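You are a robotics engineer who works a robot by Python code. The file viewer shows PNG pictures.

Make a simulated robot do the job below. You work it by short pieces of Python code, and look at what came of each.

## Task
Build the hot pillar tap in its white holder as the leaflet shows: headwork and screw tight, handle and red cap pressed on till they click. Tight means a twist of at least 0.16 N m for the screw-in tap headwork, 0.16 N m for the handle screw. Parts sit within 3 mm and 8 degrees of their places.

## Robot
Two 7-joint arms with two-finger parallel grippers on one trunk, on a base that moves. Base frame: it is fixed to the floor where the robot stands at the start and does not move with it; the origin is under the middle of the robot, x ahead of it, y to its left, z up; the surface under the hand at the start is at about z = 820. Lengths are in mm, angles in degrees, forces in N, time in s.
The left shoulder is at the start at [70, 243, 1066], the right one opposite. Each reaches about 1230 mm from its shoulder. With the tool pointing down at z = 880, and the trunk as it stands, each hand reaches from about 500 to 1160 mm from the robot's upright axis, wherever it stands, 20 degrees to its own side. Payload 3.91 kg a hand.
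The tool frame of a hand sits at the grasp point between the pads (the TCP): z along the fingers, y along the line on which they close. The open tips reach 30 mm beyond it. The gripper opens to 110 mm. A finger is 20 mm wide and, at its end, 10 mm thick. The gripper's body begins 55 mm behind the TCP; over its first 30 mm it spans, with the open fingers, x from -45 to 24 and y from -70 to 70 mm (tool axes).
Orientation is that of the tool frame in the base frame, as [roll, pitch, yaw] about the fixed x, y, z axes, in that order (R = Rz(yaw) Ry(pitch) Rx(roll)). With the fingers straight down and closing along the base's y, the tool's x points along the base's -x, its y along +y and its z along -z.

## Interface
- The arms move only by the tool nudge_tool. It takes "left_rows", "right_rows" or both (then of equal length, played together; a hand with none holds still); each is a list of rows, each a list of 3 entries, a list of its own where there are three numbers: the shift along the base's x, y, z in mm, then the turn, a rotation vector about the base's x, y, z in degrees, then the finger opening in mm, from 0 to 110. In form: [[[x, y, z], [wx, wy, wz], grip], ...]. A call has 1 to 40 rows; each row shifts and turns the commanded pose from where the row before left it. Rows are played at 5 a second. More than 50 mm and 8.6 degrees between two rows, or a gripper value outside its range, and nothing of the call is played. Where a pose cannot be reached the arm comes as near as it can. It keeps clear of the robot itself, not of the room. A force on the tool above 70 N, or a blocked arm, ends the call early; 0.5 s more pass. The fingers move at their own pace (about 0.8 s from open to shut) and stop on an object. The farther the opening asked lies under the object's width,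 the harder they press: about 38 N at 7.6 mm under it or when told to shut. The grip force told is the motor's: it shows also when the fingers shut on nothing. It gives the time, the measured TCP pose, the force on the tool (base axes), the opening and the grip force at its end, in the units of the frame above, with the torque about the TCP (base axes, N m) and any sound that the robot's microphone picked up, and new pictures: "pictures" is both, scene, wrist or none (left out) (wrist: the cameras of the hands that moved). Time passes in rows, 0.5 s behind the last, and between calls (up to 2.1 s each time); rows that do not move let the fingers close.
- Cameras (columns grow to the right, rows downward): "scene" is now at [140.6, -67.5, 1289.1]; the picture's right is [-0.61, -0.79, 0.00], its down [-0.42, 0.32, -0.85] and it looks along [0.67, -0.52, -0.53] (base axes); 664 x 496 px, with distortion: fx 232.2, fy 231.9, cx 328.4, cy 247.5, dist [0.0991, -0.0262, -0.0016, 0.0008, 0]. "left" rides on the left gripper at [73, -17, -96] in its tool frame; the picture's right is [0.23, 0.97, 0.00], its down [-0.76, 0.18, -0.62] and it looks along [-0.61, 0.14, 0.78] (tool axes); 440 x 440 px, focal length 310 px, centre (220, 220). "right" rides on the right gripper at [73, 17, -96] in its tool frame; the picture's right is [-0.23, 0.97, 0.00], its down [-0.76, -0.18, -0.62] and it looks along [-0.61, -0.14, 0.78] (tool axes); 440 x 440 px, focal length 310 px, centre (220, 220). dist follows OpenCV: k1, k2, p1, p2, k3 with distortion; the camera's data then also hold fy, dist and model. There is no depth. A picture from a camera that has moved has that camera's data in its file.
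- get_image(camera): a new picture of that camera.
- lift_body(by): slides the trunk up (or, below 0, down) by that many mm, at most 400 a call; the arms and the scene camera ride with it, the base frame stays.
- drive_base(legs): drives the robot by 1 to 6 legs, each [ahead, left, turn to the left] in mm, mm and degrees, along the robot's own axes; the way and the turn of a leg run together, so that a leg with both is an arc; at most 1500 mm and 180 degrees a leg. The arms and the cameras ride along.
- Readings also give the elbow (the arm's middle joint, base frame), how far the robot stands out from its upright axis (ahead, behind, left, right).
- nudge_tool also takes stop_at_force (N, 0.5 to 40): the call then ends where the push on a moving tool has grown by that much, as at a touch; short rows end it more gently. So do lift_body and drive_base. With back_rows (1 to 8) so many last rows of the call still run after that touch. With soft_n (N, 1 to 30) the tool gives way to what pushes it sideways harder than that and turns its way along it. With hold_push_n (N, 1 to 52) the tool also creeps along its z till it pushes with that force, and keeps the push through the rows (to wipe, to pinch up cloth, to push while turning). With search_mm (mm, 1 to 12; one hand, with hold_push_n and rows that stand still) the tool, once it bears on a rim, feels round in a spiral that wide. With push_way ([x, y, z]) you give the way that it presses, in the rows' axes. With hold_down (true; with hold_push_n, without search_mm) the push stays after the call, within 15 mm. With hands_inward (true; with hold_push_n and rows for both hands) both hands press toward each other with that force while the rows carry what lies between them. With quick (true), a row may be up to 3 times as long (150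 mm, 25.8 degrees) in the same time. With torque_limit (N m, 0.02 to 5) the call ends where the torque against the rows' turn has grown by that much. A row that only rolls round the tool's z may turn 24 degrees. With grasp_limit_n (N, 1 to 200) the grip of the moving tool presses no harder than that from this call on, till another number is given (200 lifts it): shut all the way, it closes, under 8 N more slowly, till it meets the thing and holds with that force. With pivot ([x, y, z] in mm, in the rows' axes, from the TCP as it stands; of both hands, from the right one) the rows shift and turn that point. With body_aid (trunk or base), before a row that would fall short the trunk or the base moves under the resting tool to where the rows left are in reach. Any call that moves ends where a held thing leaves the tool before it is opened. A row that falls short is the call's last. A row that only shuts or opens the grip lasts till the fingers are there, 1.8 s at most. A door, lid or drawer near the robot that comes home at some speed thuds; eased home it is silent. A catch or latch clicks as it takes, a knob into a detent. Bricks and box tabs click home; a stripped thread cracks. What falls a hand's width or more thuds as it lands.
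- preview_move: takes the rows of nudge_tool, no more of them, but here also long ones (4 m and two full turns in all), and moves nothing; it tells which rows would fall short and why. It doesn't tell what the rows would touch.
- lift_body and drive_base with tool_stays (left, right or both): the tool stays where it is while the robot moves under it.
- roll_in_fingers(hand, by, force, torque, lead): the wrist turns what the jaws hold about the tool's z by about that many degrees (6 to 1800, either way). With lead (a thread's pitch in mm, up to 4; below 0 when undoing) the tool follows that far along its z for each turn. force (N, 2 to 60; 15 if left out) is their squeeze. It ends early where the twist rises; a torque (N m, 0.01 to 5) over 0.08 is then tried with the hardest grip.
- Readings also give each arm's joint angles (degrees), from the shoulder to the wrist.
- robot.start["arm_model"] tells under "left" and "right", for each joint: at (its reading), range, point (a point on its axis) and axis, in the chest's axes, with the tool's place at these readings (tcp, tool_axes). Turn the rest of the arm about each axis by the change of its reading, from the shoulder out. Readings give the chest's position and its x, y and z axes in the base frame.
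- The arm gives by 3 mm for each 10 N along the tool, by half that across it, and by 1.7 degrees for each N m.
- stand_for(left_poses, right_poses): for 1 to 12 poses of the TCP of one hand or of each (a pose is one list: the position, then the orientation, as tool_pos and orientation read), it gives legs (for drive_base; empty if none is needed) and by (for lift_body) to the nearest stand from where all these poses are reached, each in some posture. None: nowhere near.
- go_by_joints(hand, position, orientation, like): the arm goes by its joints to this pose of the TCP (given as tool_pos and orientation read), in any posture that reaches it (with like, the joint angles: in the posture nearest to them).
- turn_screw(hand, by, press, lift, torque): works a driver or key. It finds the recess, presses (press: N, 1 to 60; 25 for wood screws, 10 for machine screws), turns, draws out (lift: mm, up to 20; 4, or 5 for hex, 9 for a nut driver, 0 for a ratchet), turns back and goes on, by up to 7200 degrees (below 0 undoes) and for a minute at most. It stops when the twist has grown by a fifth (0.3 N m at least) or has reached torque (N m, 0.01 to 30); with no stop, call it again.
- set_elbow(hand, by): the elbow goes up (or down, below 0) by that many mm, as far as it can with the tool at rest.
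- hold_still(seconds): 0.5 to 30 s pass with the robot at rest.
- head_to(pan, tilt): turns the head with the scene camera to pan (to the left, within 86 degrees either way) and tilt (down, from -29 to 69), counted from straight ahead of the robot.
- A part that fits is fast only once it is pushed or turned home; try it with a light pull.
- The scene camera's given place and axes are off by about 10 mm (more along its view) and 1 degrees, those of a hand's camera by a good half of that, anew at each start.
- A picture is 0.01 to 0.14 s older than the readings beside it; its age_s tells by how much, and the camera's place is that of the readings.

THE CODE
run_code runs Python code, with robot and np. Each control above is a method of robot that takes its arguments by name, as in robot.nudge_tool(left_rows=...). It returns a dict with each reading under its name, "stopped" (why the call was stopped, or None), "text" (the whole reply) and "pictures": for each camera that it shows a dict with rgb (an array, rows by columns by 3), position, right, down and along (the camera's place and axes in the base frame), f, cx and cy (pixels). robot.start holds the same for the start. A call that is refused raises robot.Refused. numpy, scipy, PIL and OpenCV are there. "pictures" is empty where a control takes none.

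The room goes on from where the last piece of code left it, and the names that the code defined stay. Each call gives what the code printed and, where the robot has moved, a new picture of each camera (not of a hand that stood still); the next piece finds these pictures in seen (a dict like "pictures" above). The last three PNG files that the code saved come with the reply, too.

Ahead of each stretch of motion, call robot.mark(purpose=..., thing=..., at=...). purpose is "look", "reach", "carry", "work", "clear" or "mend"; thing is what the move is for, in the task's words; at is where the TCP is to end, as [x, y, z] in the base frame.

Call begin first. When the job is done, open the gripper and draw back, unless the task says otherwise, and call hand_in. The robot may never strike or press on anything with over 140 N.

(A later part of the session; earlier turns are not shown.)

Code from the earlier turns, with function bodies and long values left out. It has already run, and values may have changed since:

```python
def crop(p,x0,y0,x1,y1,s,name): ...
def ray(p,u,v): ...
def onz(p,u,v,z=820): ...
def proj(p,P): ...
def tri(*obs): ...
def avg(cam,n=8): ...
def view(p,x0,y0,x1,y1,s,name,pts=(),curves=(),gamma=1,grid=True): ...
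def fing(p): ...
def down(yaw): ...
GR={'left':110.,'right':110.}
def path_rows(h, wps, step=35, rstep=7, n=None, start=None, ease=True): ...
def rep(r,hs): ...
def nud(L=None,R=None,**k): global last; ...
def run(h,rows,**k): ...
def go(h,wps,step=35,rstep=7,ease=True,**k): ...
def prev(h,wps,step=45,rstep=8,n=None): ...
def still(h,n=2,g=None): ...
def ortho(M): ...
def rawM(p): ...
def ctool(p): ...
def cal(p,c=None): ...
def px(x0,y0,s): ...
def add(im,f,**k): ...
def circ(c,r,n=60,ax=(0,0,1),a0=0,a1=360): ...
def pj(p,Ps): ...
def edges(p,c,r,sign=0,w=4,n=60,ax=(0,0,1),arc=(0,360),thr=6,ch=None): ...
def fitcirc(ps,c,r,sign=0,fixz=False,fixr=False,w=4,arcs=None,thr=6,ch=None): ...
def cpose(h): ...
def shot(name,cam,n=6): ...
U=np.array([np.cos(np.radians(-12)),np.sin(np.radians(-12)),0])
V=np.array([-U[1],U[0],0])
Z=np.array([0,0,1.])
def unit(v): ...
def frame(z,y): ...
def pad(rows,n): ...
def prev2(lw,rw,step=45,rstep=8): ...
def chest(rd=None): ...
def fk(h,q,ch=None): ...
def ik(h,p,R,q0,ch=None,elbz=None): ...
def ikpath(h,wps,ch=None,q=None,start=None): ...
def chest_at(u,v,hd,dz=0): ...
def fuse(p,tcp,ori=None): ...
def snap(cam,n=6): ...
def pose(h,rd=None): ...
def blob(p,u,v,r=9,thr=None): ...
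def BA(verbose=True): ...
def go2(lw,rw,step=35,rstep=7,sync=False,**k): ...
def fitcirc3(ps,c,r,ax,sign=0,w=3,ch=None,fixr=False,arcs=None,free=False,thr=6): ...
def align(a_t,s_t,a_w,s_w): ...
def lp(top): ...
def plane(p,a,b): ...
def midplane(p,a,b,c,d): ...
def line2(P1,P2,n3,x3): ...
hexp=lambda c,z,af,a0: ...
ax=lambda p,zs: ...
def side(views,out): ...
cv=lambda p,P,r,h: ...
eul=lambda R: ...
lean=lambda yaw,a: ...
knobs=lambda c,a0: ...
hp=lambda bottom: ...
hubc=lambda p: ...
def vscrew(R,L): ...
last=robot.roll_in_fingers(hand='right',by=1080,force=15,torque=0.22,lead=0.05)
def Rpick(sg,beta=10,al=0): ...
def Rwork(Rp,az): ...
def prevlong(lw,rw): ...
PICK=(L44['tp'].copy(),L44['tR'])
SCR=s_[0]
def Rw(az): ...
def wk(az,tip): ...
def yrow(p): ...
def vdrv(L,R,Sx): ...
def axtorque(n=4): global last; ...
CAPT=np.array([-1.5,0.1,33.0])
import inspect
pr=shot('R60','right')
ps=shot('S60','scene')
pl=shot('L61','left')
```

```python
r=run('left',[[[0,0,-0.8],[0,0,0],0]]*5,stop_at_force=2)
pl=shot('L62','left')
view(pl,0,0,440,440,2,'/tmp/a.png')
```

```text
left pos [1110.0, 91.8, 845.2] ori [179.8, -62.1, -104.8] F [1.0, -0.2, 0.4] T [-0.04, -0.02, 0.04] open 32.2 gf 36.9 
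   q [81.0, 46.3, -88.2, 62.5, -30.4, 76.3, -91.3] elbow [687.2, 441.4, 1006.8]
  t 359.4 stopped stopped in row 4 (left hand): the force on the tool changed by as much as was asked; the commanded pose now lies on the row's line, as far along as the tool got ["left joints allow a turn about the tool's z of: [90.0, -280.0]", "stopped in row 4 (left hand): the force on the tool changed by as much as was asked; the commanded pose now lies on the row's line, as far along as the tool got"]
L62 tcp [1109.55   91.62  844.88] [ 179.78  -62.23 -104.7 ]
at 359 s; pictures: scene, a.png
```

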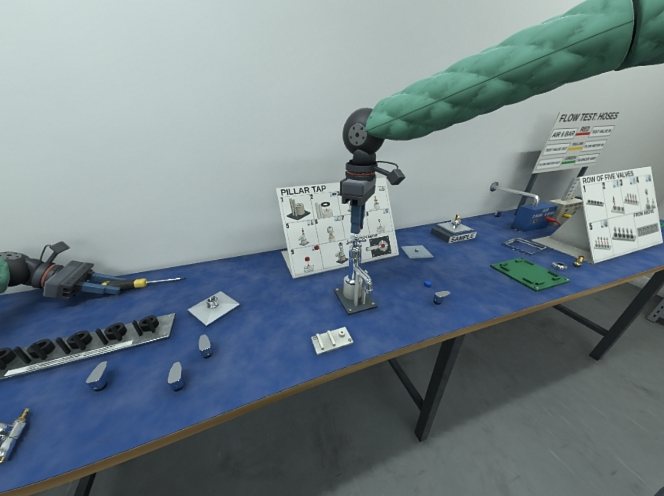

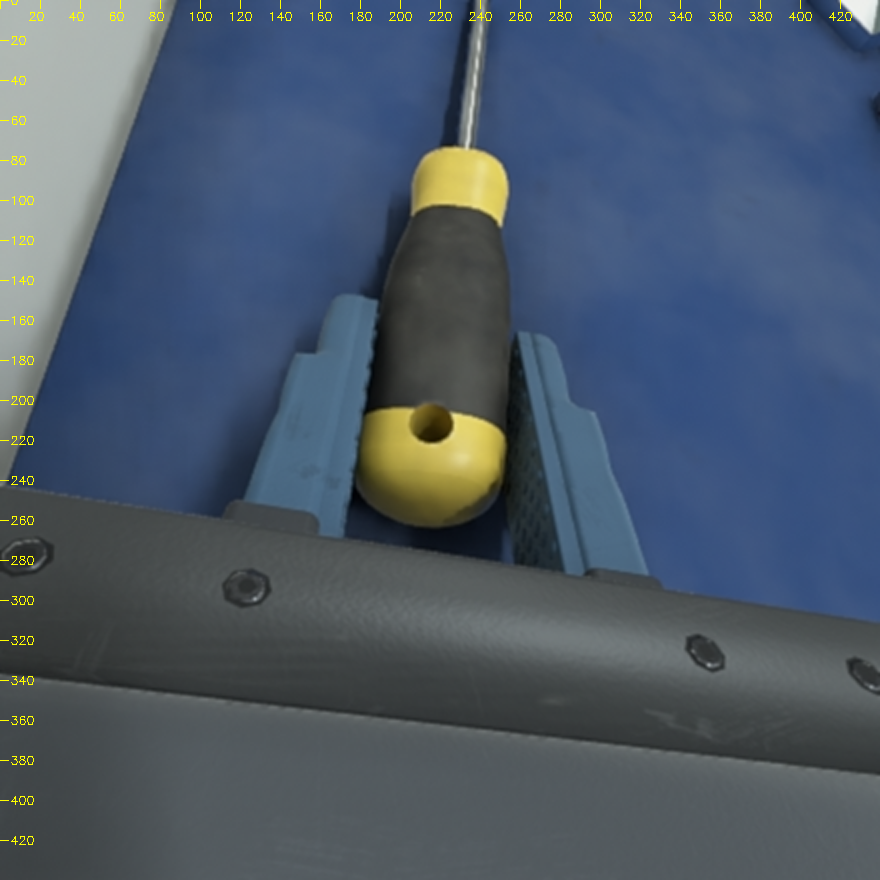

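```python
tp,tR=pose('left')
robot.mark(purpose='clear',thing='screwdriver',at=(tp+70*Z-20*U).tolist())
r=run('left',[[[0,0,0],[0,0,0],36],[[0,0,0],[0,0,0],49]])
pl=shot('L63','left')
view(pl,0,0,440,440,2,'/tmp/a.png')
tp,tR=pose('left')
W=[(tp+40*Z-1*U,None,None),(tp+80*Z-25*U,None,None),(tp+150*Z-170*U+20*V,None,None)]
print(prev('left',W))
```

```text
left pos [1110.7, 92.1, 843.4] ori [179.7, -62.1, -104.9] F [1.1, 0.7, 0.0] T [-0.02, 0.02, 0.0] open 48.6 gf 0.1 
   q [81.0, 46.0, -88.1, 62.0, -30.4, 76.8, -91.5] elbow [685.6, 440.5, 1004.6]
  t 360.4 stopped None ['left_mean force: [0.15, -0.14, 0.23]', 'right_mean force: [0.31, -0.25, -0.06]', "left joints allow a turn about the tool's z of: [90.0, -280.0]"]
L63 tcp [1110.88   91.48  843.97] [ 179.73  -62.21 -104.89]
6 rows: every row is in reach
{'stopped': None, 'text': 'every row is in reach', 'every row is in reach': '', 'pictures': {}}
at 360 s; pictures: scene, left, a.png
```

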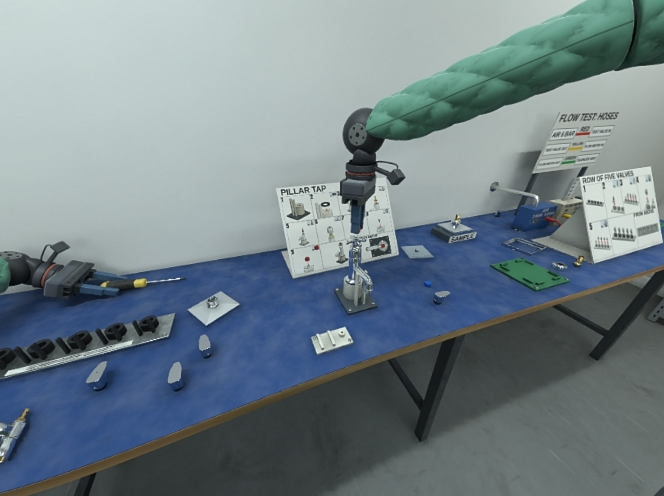

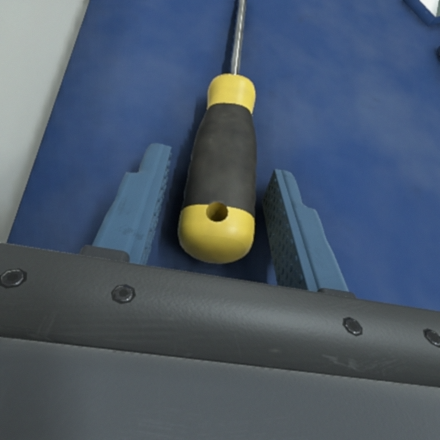

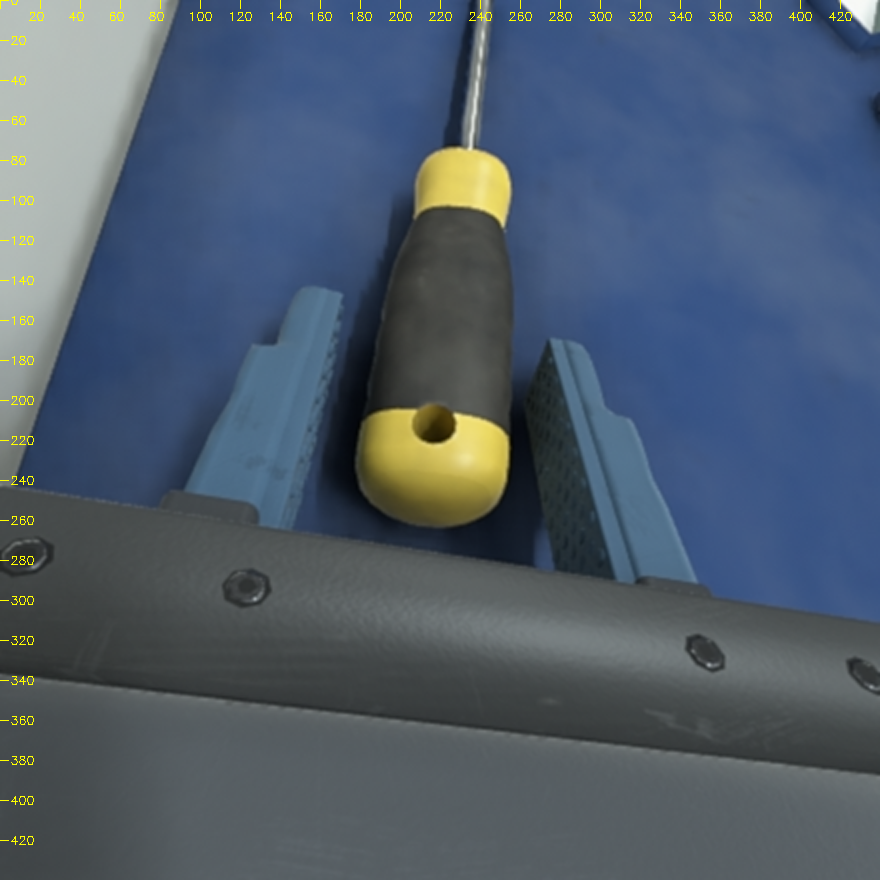

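```python
W=[(tp+40*Z-1*U,None,None),(tp+85*Z-25*U,None,None),(tp+190*Z-190*U+0*V,None,None)]
robot.mark(purpose='clear',thing='screwdriver',at=W[-1][0].tolist())
r=go('left',W,step=28)
pl=shot('L64','left');pr=shot('R64','right',10)
view(pl,0,0,440,440,2,'/tmp/a.png')
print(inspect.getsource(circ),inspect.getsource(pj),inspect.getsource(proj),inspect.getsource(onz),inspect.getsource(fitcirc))
view(pr,170,100,280,210,8,'/tmp/b.png')
```

```text
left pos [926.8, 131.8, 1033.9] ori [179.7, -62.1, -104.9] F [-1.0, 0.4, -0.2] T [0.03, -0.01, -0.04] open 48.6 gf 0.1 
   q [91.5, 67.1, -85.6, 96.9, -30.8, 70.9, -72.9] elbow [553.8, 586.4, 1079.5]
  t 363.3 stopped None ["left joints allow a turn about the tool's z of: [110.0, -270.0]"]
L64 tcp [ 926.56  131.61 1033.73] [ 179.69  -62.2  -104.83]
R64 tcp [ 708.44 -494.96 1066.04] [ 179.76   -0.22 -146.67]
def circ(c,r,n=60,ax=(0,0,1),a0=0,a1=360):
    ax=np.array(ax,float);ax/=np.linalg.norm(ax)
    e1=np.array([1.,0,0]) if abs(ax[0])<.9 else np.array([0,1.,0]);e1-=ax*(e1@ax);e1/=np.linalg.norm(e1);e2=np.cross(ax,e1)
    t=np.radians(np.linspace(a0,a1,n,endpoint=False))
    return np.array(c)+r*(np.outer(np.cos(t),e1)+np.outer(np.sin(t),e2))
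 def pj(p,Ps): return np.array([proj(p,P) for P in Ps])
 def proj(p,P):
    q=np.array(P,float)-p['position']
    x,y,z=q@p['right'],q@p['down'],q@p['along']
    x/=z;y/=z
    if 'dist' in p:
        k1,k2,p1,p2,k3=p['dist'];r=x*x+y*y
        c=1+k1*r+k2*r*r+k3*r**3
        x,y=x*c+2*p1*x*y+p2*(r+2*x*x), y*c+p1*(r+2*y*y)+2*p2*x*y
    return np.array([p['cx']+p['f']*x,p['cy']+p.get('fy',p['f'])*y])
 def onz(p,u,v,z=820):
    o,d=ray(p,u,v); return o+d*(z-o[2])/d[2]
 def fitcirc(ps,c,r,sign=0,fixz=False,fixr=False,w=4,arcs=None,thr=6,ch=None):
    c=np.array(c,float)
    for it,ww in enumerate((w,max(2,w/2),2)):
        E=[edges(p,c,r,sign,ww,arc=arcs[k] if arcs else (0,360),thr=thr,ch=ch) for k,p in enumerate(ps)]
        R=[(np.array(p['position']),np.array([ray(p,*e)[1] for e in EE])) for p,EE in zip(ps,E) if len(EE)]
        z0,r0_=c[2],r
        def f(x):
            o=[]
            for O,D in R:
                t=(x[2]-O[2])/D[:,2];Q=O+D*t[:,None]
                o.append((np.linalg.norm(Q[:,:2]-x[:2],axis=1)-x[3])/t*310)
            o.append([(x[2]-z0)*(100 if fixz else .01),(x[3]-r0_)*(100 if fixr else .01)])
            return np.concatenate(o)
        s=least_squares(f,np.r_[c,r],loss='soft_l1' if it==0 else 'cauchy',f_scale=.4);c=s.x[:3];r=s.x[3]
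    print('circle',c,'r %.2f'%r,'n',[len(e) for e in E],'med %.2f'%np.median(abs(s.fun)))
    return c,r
at 363 s; pictures: scene, left, a.png, b.png
```

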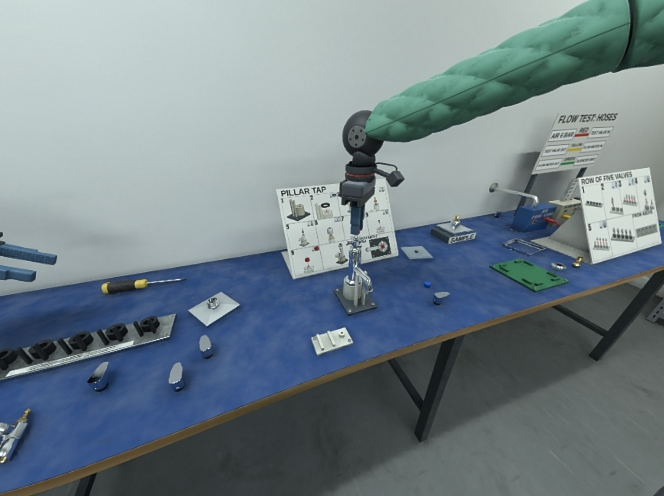

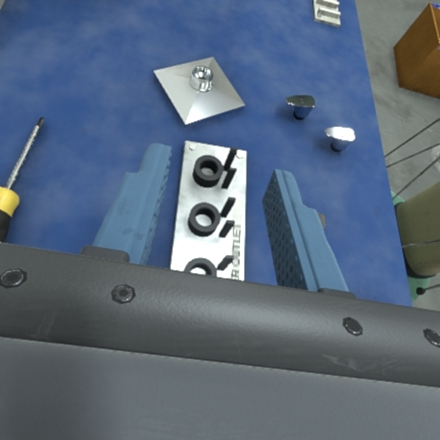

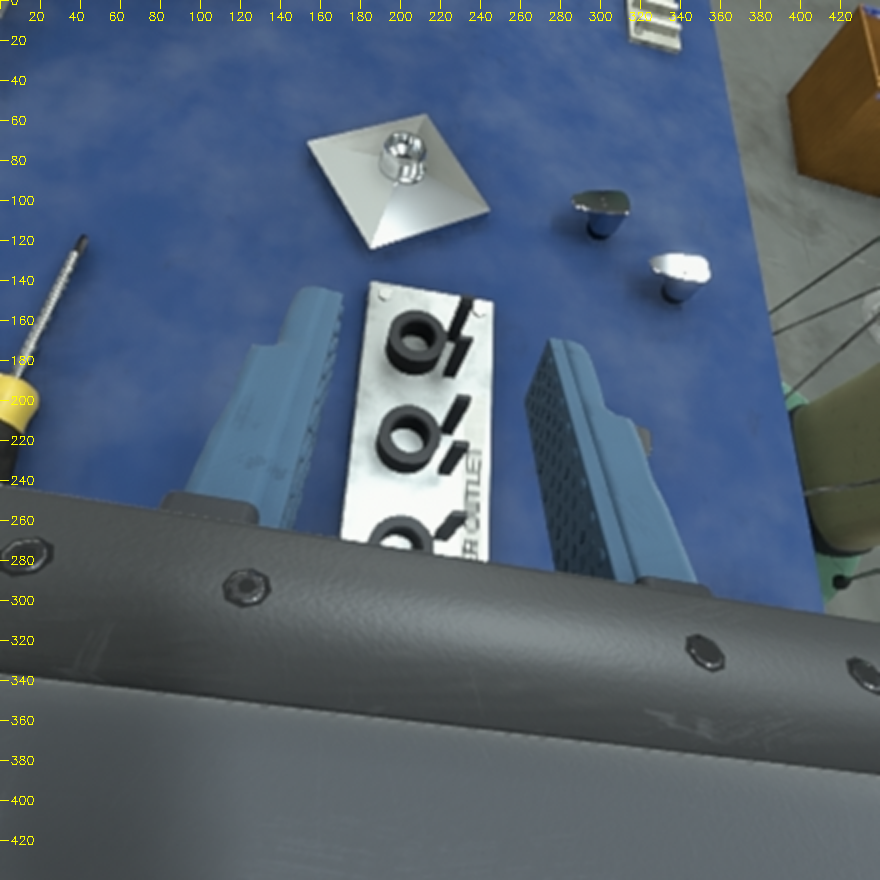

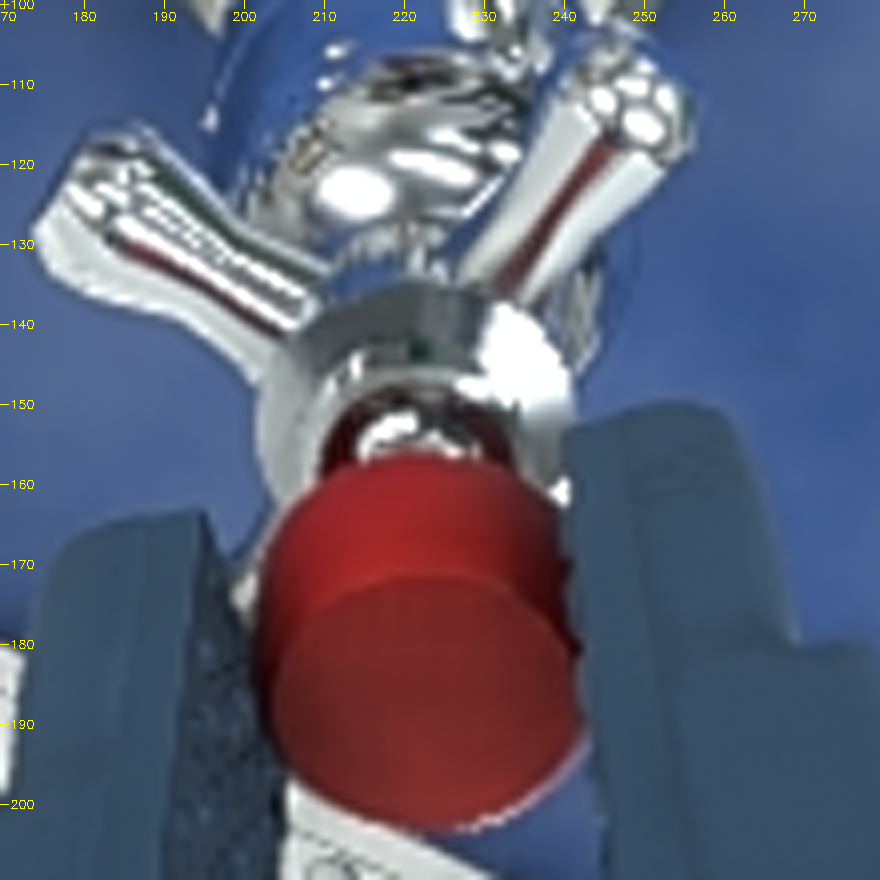

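```python
tp,tR=pr['tp'],pr['tR']
cb=tp+tR.apply(CAPT);print(cb)
H=np.array([708.1,-494.6,1012.7])
cs=[pj(pr,circ(H,10.9)),pj(pr,circ(H+5*Z,6.9)),pj(pr,circ(cb,10.3)),pj(pr,circ(cb+12*Z,9.3))]
view(pr,190,125,260,210,10,'/tmp/b.png',curves=cs,pts=[proj(pr,H+9.3*Z)])
```

```text
[ 709.46 -494.01 1033.04]
at 363 s; pictures: b.png
```

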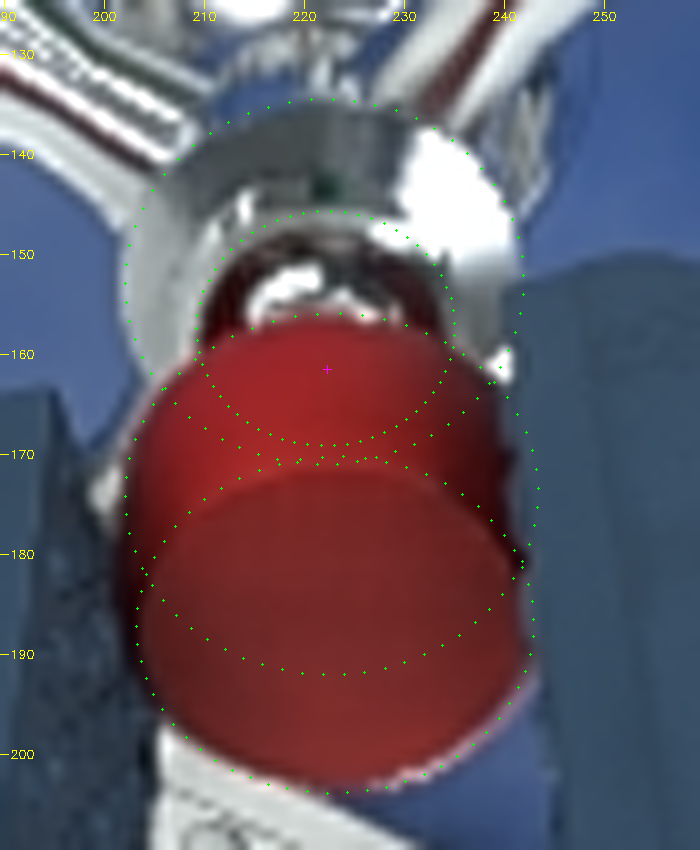

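```python
Rc=down(33)
home=H-Rc.apply(CAPT)
print(home)
robot.mark(purpose='carry',thing='red cap',at=home.tolist())
r=go('right',[(home+10*Z,Rc,None)],step=4,stop_at_force=4)
pr=shot('R65','right',10)
tp,tR=pr['tp'],pr['tR']
cb=tp+tR.apply(CAPT);print(cb)
cs=[pj(pr,circ(H,10.9)),pj(pr,circ(H+5*Z,6.9)),pj(pr,circ(cb,10.3)),pj(pr,circ(cb+12*Z,9.3))]
view(pr,190,125,260,210,10,'/tmp/b.png',curves=cs)
```

```text
[ 706.9 -495.5 1045.7]
right pos [706.3, -495.6, 1056.1] ori [-179.8, -0.1, -147.2] F [0.8, 1.1, 0.2] T [-0.03, -0.06, 0.01] open 19.9 gf 22.6 
   q [-27.9, 132.9, 32.5, 117.6, 122.1, -71.0, 1.9] elbow [285.4, -739.1, 1392.2]
  t 364.7 stopped None ["right joints allow a turn about the tool's z of: [180.0, -180.0]"]
R65 tcp [ 705.99 -495.   1055.78] [-179.8    -0.07 -147.21]
[ 707.22 -494.23 1022.78]
at 365 s; pictures: scene, right, b.png
```

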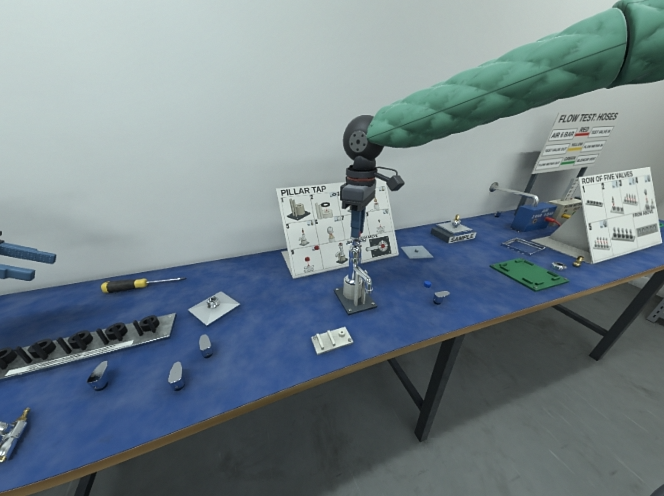

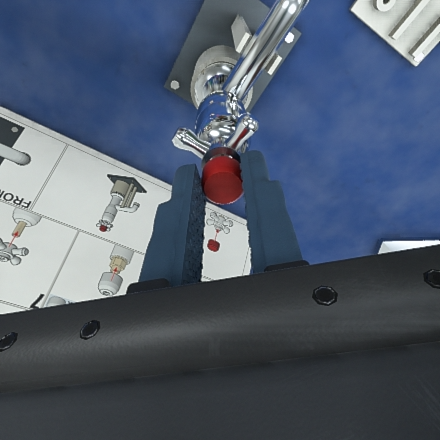

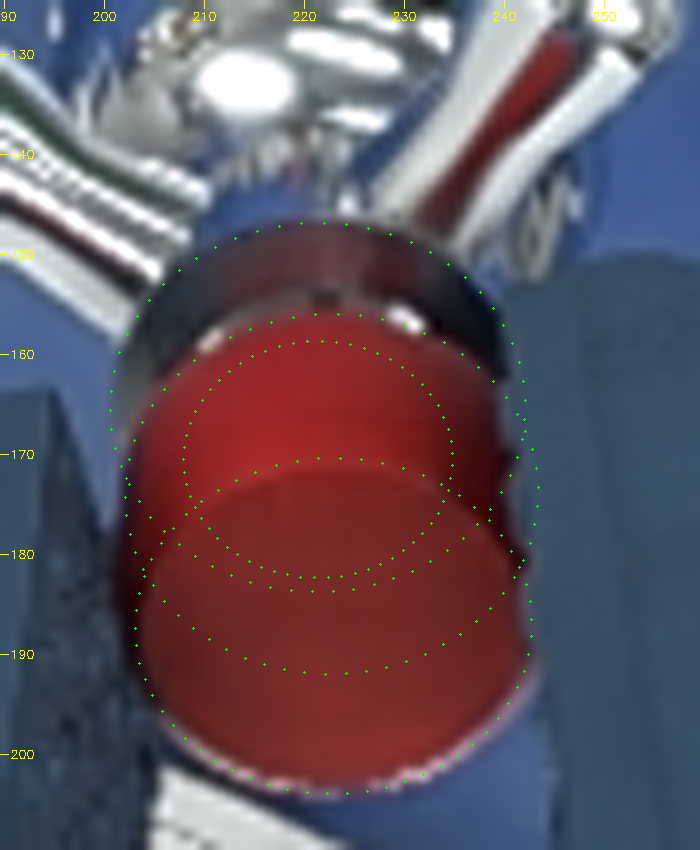

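```python
rows=[[[0.6,-0.4,-1.5],[0,0,0],15]]+[[[0,0,-1.5],[0,0,0],15]]*7
r=run('right',rows,stop_at_force=4)
def chk(n):
    pr=shot(n,'right',10)
    tp,tR=pr['tp'],pr['tR']
    cb=tp+tR.apply(CAPT);print('cap bottom',cb)
    cs=[pj(pr,circ(H,10.9)),pj(pr,circ(cb,10.3)),pj(pr,circ(cb+12*Z,9.3))]
    side([((pr,190,125,260,210,9),dict(curves=cs)),((pr,190,125,260,210,9),dict(gamma=.7))],'/tmp/b.png')
    return pr
pr=chk('R66')
```

```text
right pos [707.1, -495.2, 1047.1] ori [-179.8, -0.1, -147.1] F [0.4, 0.2, 0.9] T [0.05, 0.01, 0.01] open 19.9 gf 22.7 
   q [-28.4, 132.9, 32.3, 117.8, 121.6, -70.3, 2.0] elbow [286.5, -741.2, 1388.9]
  t 366.7 stopped stopped in row 8 (right hand): the force on the tool changed by as much as was asked; the commanded pose now lies on the row's line, as far along as the tool got ["right joints allow a turn about the tool's z of: [180.0, -180.0]", "stopped in row 8 (right hand): the force on the tool changed by as much as was asked; the commanded pose now lies on the row's line, as far along as the tool got"]
R66 tcp [ 707.19 -495.23 1047.71] [-179.81   -0.1  -147.19]
cap bottom [ 708.41 -494.46 1014.7 ]
at 367 s; pictures: scene, right, b.png
```

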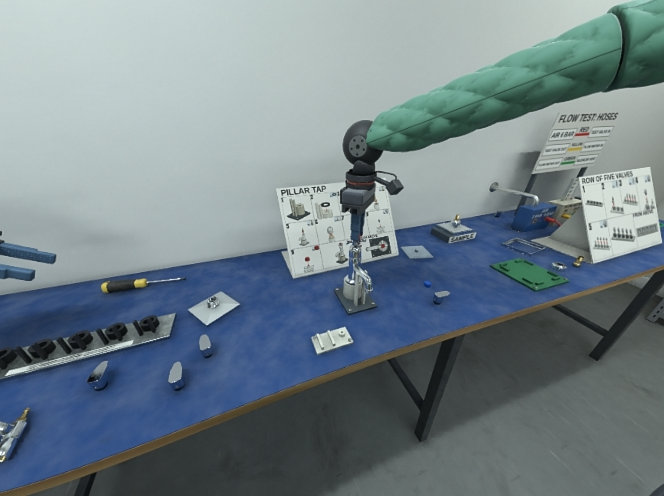

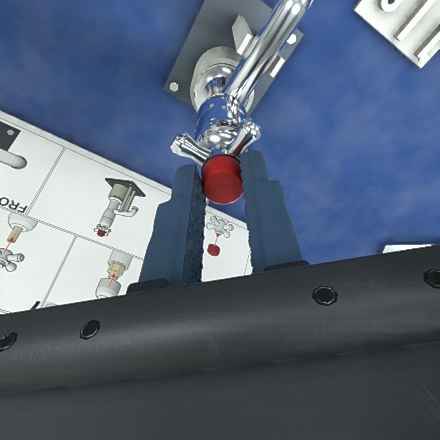

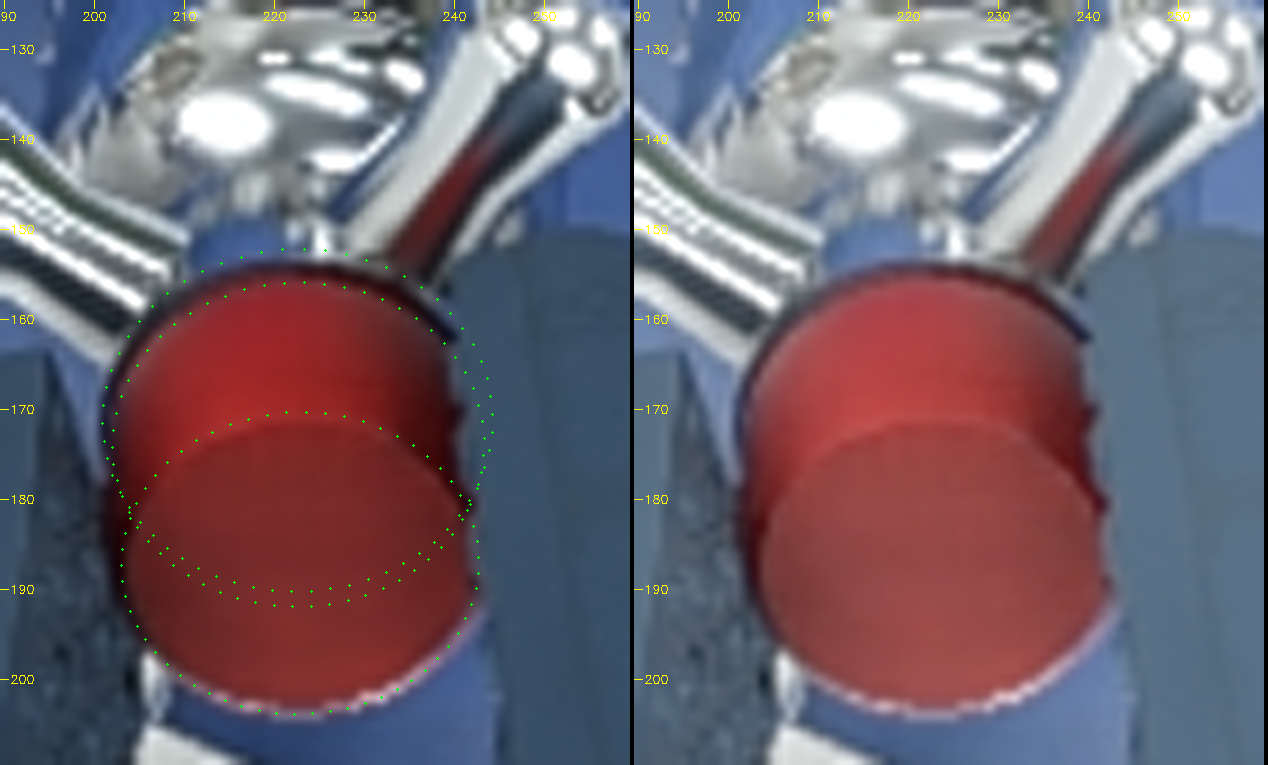

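```python
robot.mark(purpose='work',thing='red cap',at=home.tolist())
r=run('right',still('right',9,0),hold_push_n=18)
print(r['text'])
pr=chk('R67')
```

```text
right pos [707.2, -495.3, 1046.7] ori [-179.7, 0.0, -147.1] F [-1.6, -0.8, 16.8] T [-0.01, 0.04, 0.01] open 19.7 gf 37.4 
   q [-28.7, 132.9, 32.2, 117.7, 121.4, -70.0, 2.0] elbow [286.9, -737.2, 1391.2]
  t 369.1 stopped None ['left_mean force: [-0.09, 0.1, 0.02]', 'right_mean force: [-0.77, -0.51, 17.74]', "right joints allow a turn about the tool's z of: [180.0, -180.0]", 'heard: snap']
clock: 369.1
left_tool_pos: [926.7, 132.1, 1034.2]
left_orientation: [179.7, -62.2, -104.9]
left_wrist_force: [-0.5, -0.9, 0.5]
left_mean force: [-0.09, 0.1, 0.02]
left_wrist_torque: [0.01, 0.0, 0.0]
left_opening: 48.6
left_grip_force: 0.0
left_joint angles: [91.6, 66.9, -85.6, 96.7, -30.8, 71.1, -72.7]
left_elbow: [556.7, 581.2, 1077.3]
right_tool_pos: [707.2, -495.3, 1046.7]
right_orientation: [-179.7, 0.0, -147.1]
right_wrist_force: [-1.6, -0.8, 16.8]
right_mean force: [-0.77, -0.51, 17.74]
right_wrist_torque: [-0.01, 0.04, 0.01]
right_opening: 19.7
right_grip_force: 37.4
right_joint angles: [-28.7, 132.9, 32.2, 117.7, 121.4, -70.0, 2.0]
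right_elbow: [286.9, -737.2, 1391.2]
right joints allow a turn about the tool's z of: [180.0, -180.0]
trunk travel left (down, up): [-513.0, 427.0]
robot x, y, heading: [118.6, -74.4, -10.1]
stands out: [834.0, 270.0, 810.0, 723.0]
chest position: [127.1, -74.7, 1067.3]
chest axes: [[0.9846, -0.1746, -0.0067], [0.1746, 0.9846, -0.0017], [0.0069, 0.0005, 1.0]]
head pan, tilt: [-22.1, 28.1]
heard: snap
R67 tcp [ 707.18 -495.1  1046.31] [-179.77    0.01 -147.13]
cap bottom [ 708.47 -494.31 1013.31]
at 369 s; pictures: scene, b.png
```

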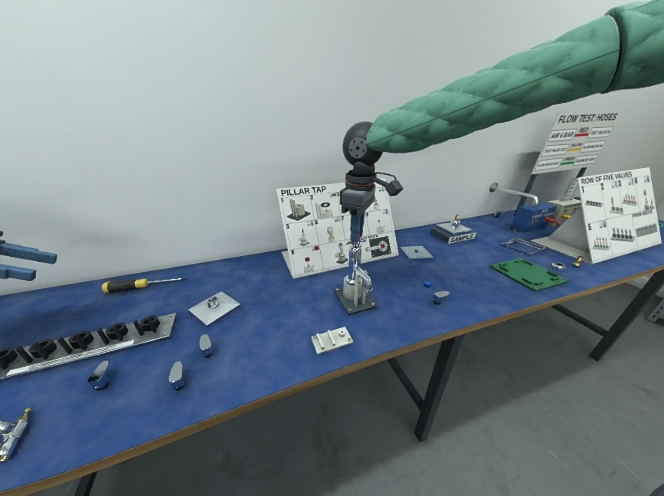

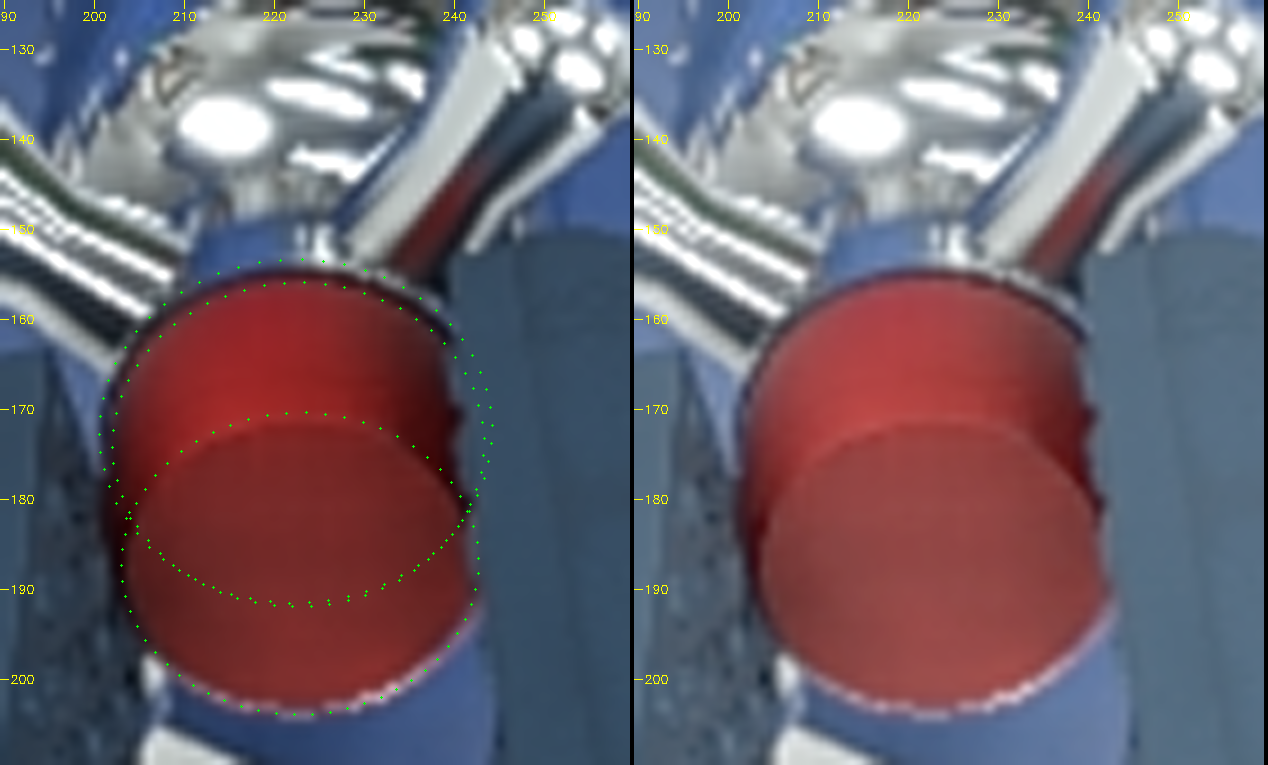

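```python
def force(n=10):
    F=[]
    for i in range(n):
        g=robot.get_image(camera='right')
        if 'right_wrist_force' not in g: print(g.keys());return
        F.append(g['right_wrist_force'])
    return np.mean(F,0),np.std(F,0)
print(force())
```

```text
dict_keys(['stopped', 'text', 'taken', 'pictures'])
None
at 369 s; pictures: none, as the robot has not moved
```

```python
robot.mark(purpose='work',thing='red cap',at=(home+1*Z).tolist())
r=run('right',[[[0,0,2],[0,0,0],0]]*3+still('right',3,0))
F=r['right_mean force'][2];print(F)
k=(17.7-F)/6;print('k',k)
if F>-2.2 and 1<k<4:
    d=min(5,(F+3.0)/k)
    r=run('right',[[[0,0,d/3],[0,0,0],0]]*3+still('right',4,0))
pr=chk('R68')
```

```text
right pos [707.0, -495.4, 1046.8] ori [-179.7, 0.0, -147.1] F [0.9, 0.2, 5.2] T [0.02, -0.07, -0.01] open 19.7 gf 37.4 
   q [-28.6, 132.9, 32.2, 117.9, 121.4, -70.1, 2.1] elbow [285.8, -737.1, 1387.8]
  t 370.4 stopped None ['left_mean force: [-0.14, 0.28, -0.11]', 'right_mean force: [0.8, 0.43, 4.8]', "right joints allow a turn about the tool's z of: [180.0, -180.0]"]
4.8
k 2.15
right pos [706.5, -493.9, 1046.4] ori [-179.8, -0.2, -147.1] F [0.0, -0.4, -5.6] T [0.01, -0.02, 0.01] open 19.7 gf 36.7 
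   q [-28.4, 132.9, 32.3, 117.9, 121.6, -70.3, 2.1] elbow [286.2, -742.7, 1390.0]
  t 371.9 stopped None ['left_mean force: [-0.07, -0.18, 0.09]', 'right_mean force: [-0.4, 0.13, -5.12]', "right joints allow a turn about the tool's z of: [180.0, -180.0]"]
R68 tcp [ 706.18 -493.98 1046.66] [-179.85   -0.17 -147.15]
cap bottom [ 707.35 -493.21 1013.66]
at 372 s; pictures: scene, b.png
```

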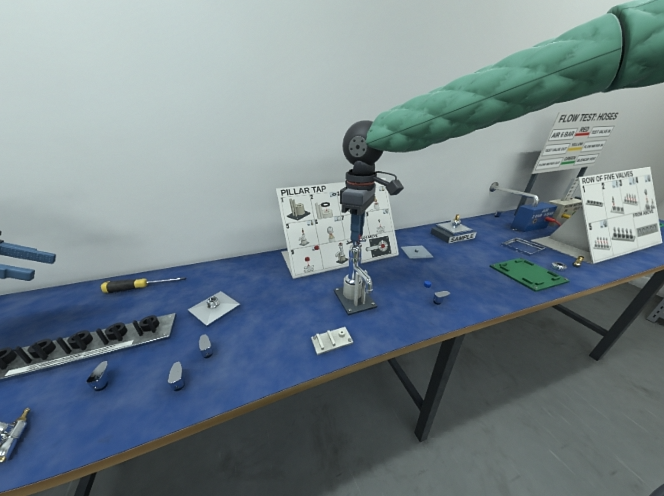

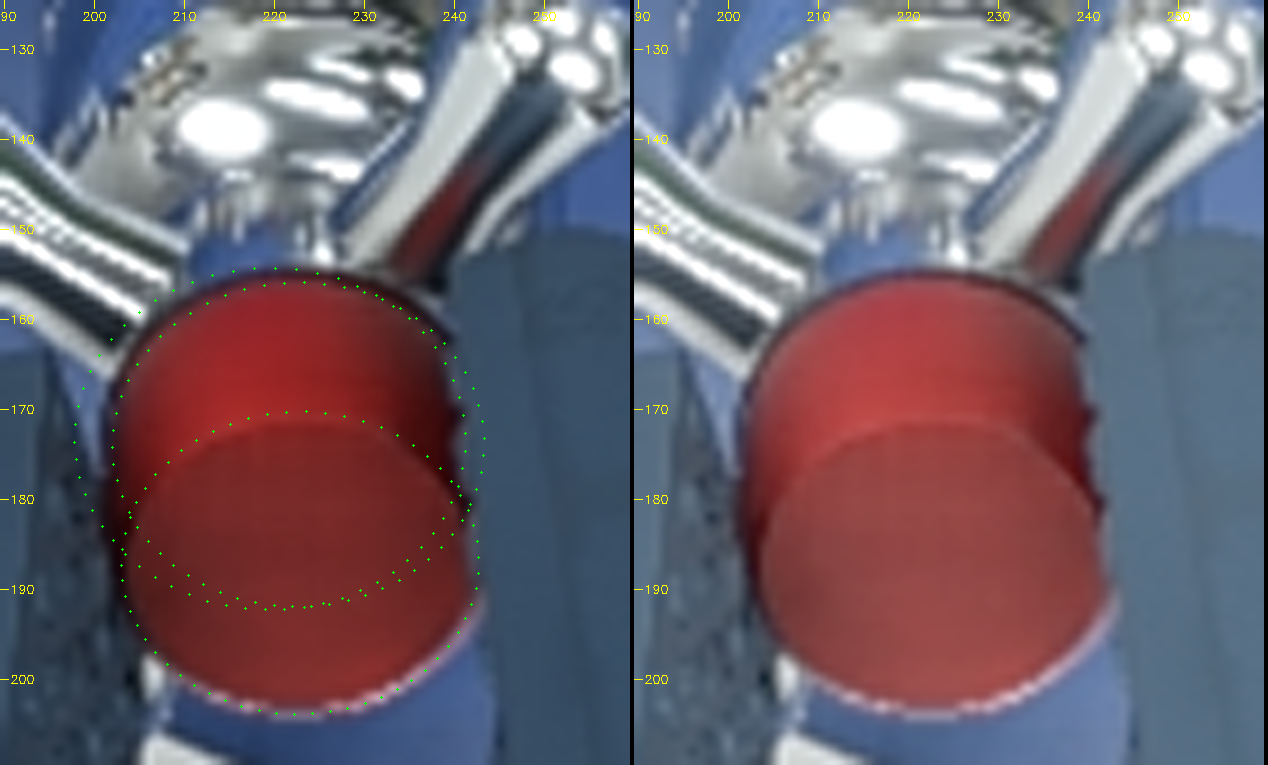

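```python
robot.mark(purpose='work',thing='red cap',at=(home+0.7*Z).tolist())
r=run('right',[[[0.5,-0.7,-0.7],[0,0,0],0],[[0.1,-0.2,-1.2],[0,0,0],0],[[0,0,-1.1],[0,0,0],0]]+still('right',3,0))
pr=chk('R69')
tp,tR=pose('right')
W=[(tp+35*Z,None,50),(tp+70*Z-30*U,None,60),(tp+90*Z-150*U-60*V,None,60)]
prev('right',W)
```

```text
right pos [707.3, -497.0, 1045.6] ori [-179.9, -0.1, -147.2] F [-1.4, 1.3, 2.5] T [0.14, -0.01, -0.02] open 19.7 gf 37.3 
   q [-28.6, 132.8, 32.2, 117.7, 121.6, -70.2, 1.9] elbow [287.3, -743.8, 1389.1]
  t 373.2 stopped None ['left_mean force: [0.01, 0.12, 0.0]', 'right_mean force: [-0.25, 1.62, 1.57]', "right joints allow a turn about the tool's z of: [180.0, -180.0]"]
R69 tcp [ 707.24 -496.35 1046.02] [-179.92   -0.09 -147.22]
cap bottom [ 708.43 -495.52 1013.02]
5 rows: every row is in reach
at 373 s; pictures: scene, b.png
```

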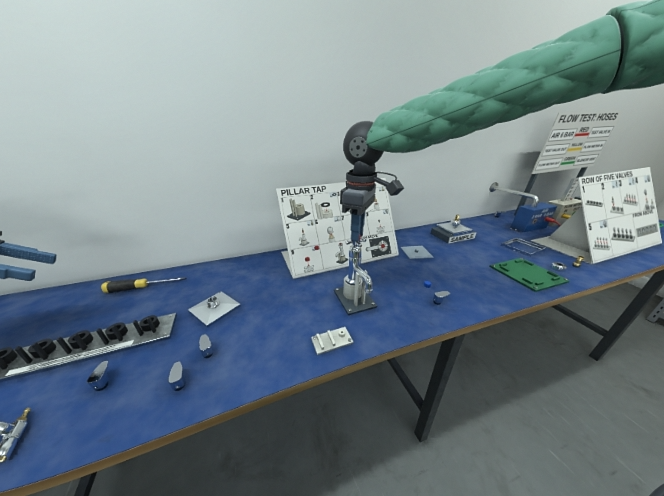

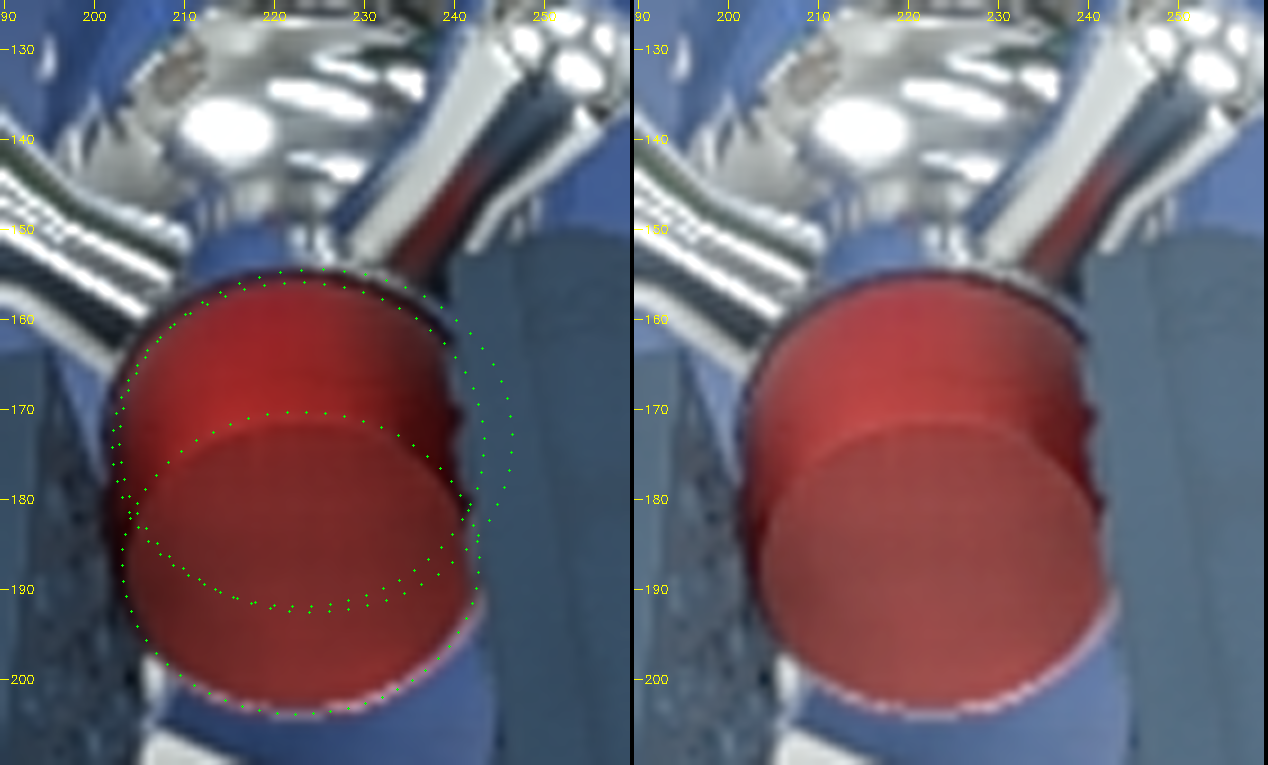

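```python
tp,tR=pose('right')
B=tR.apply([1,0,0]);B[2]=0
W=[(tp+35*Z,None,60),(tp+75*Z+30*B,None,70),(tp+120*Z+110*B,None,70)]
prev('right',W)
robot.mark(purpose='clear',thing='red cap',at=W[-1][0].tolist())
GR['right']=42
rows=[[[0,0,0],[0,0,0],42]]+path_rows('right',W,step=25)
r=run('right',rows)
pr=shot('R70','right',10);ps=shot('S70','scene',10)
view(pr,120,20,340,260,4,'/tmp/a.png')
view(ps,260,160,440,340,6,'/tmp/b.png')
view(ps,0,0,664,496,2,'/tmp/c.png')
```

```text
4 rows: every row is in reach
right pos [614.7, -556.8, 1164.3] ori [179.9, 0.1, -147.2] F [0.6, -0.1, 0.5] T [-0.02, 0.01, -0.01] open 68.7 gf 0.0 
   q [-11.4, 122.6, 29.8, 119.3, 125.2, -86.8, -2.5] elbow [160.3, -782.3, 1361.3]
  t 376.0 stopped None ["right joints allow a turn about the tool's z of: [190.0, -180.0]"]
R70 tcp [ 614.92 -556.65 1164.34] [ 179.88    0.07 -147.22]
at 376 s; pictures: scene, right, a.png, b.png, c.png
```

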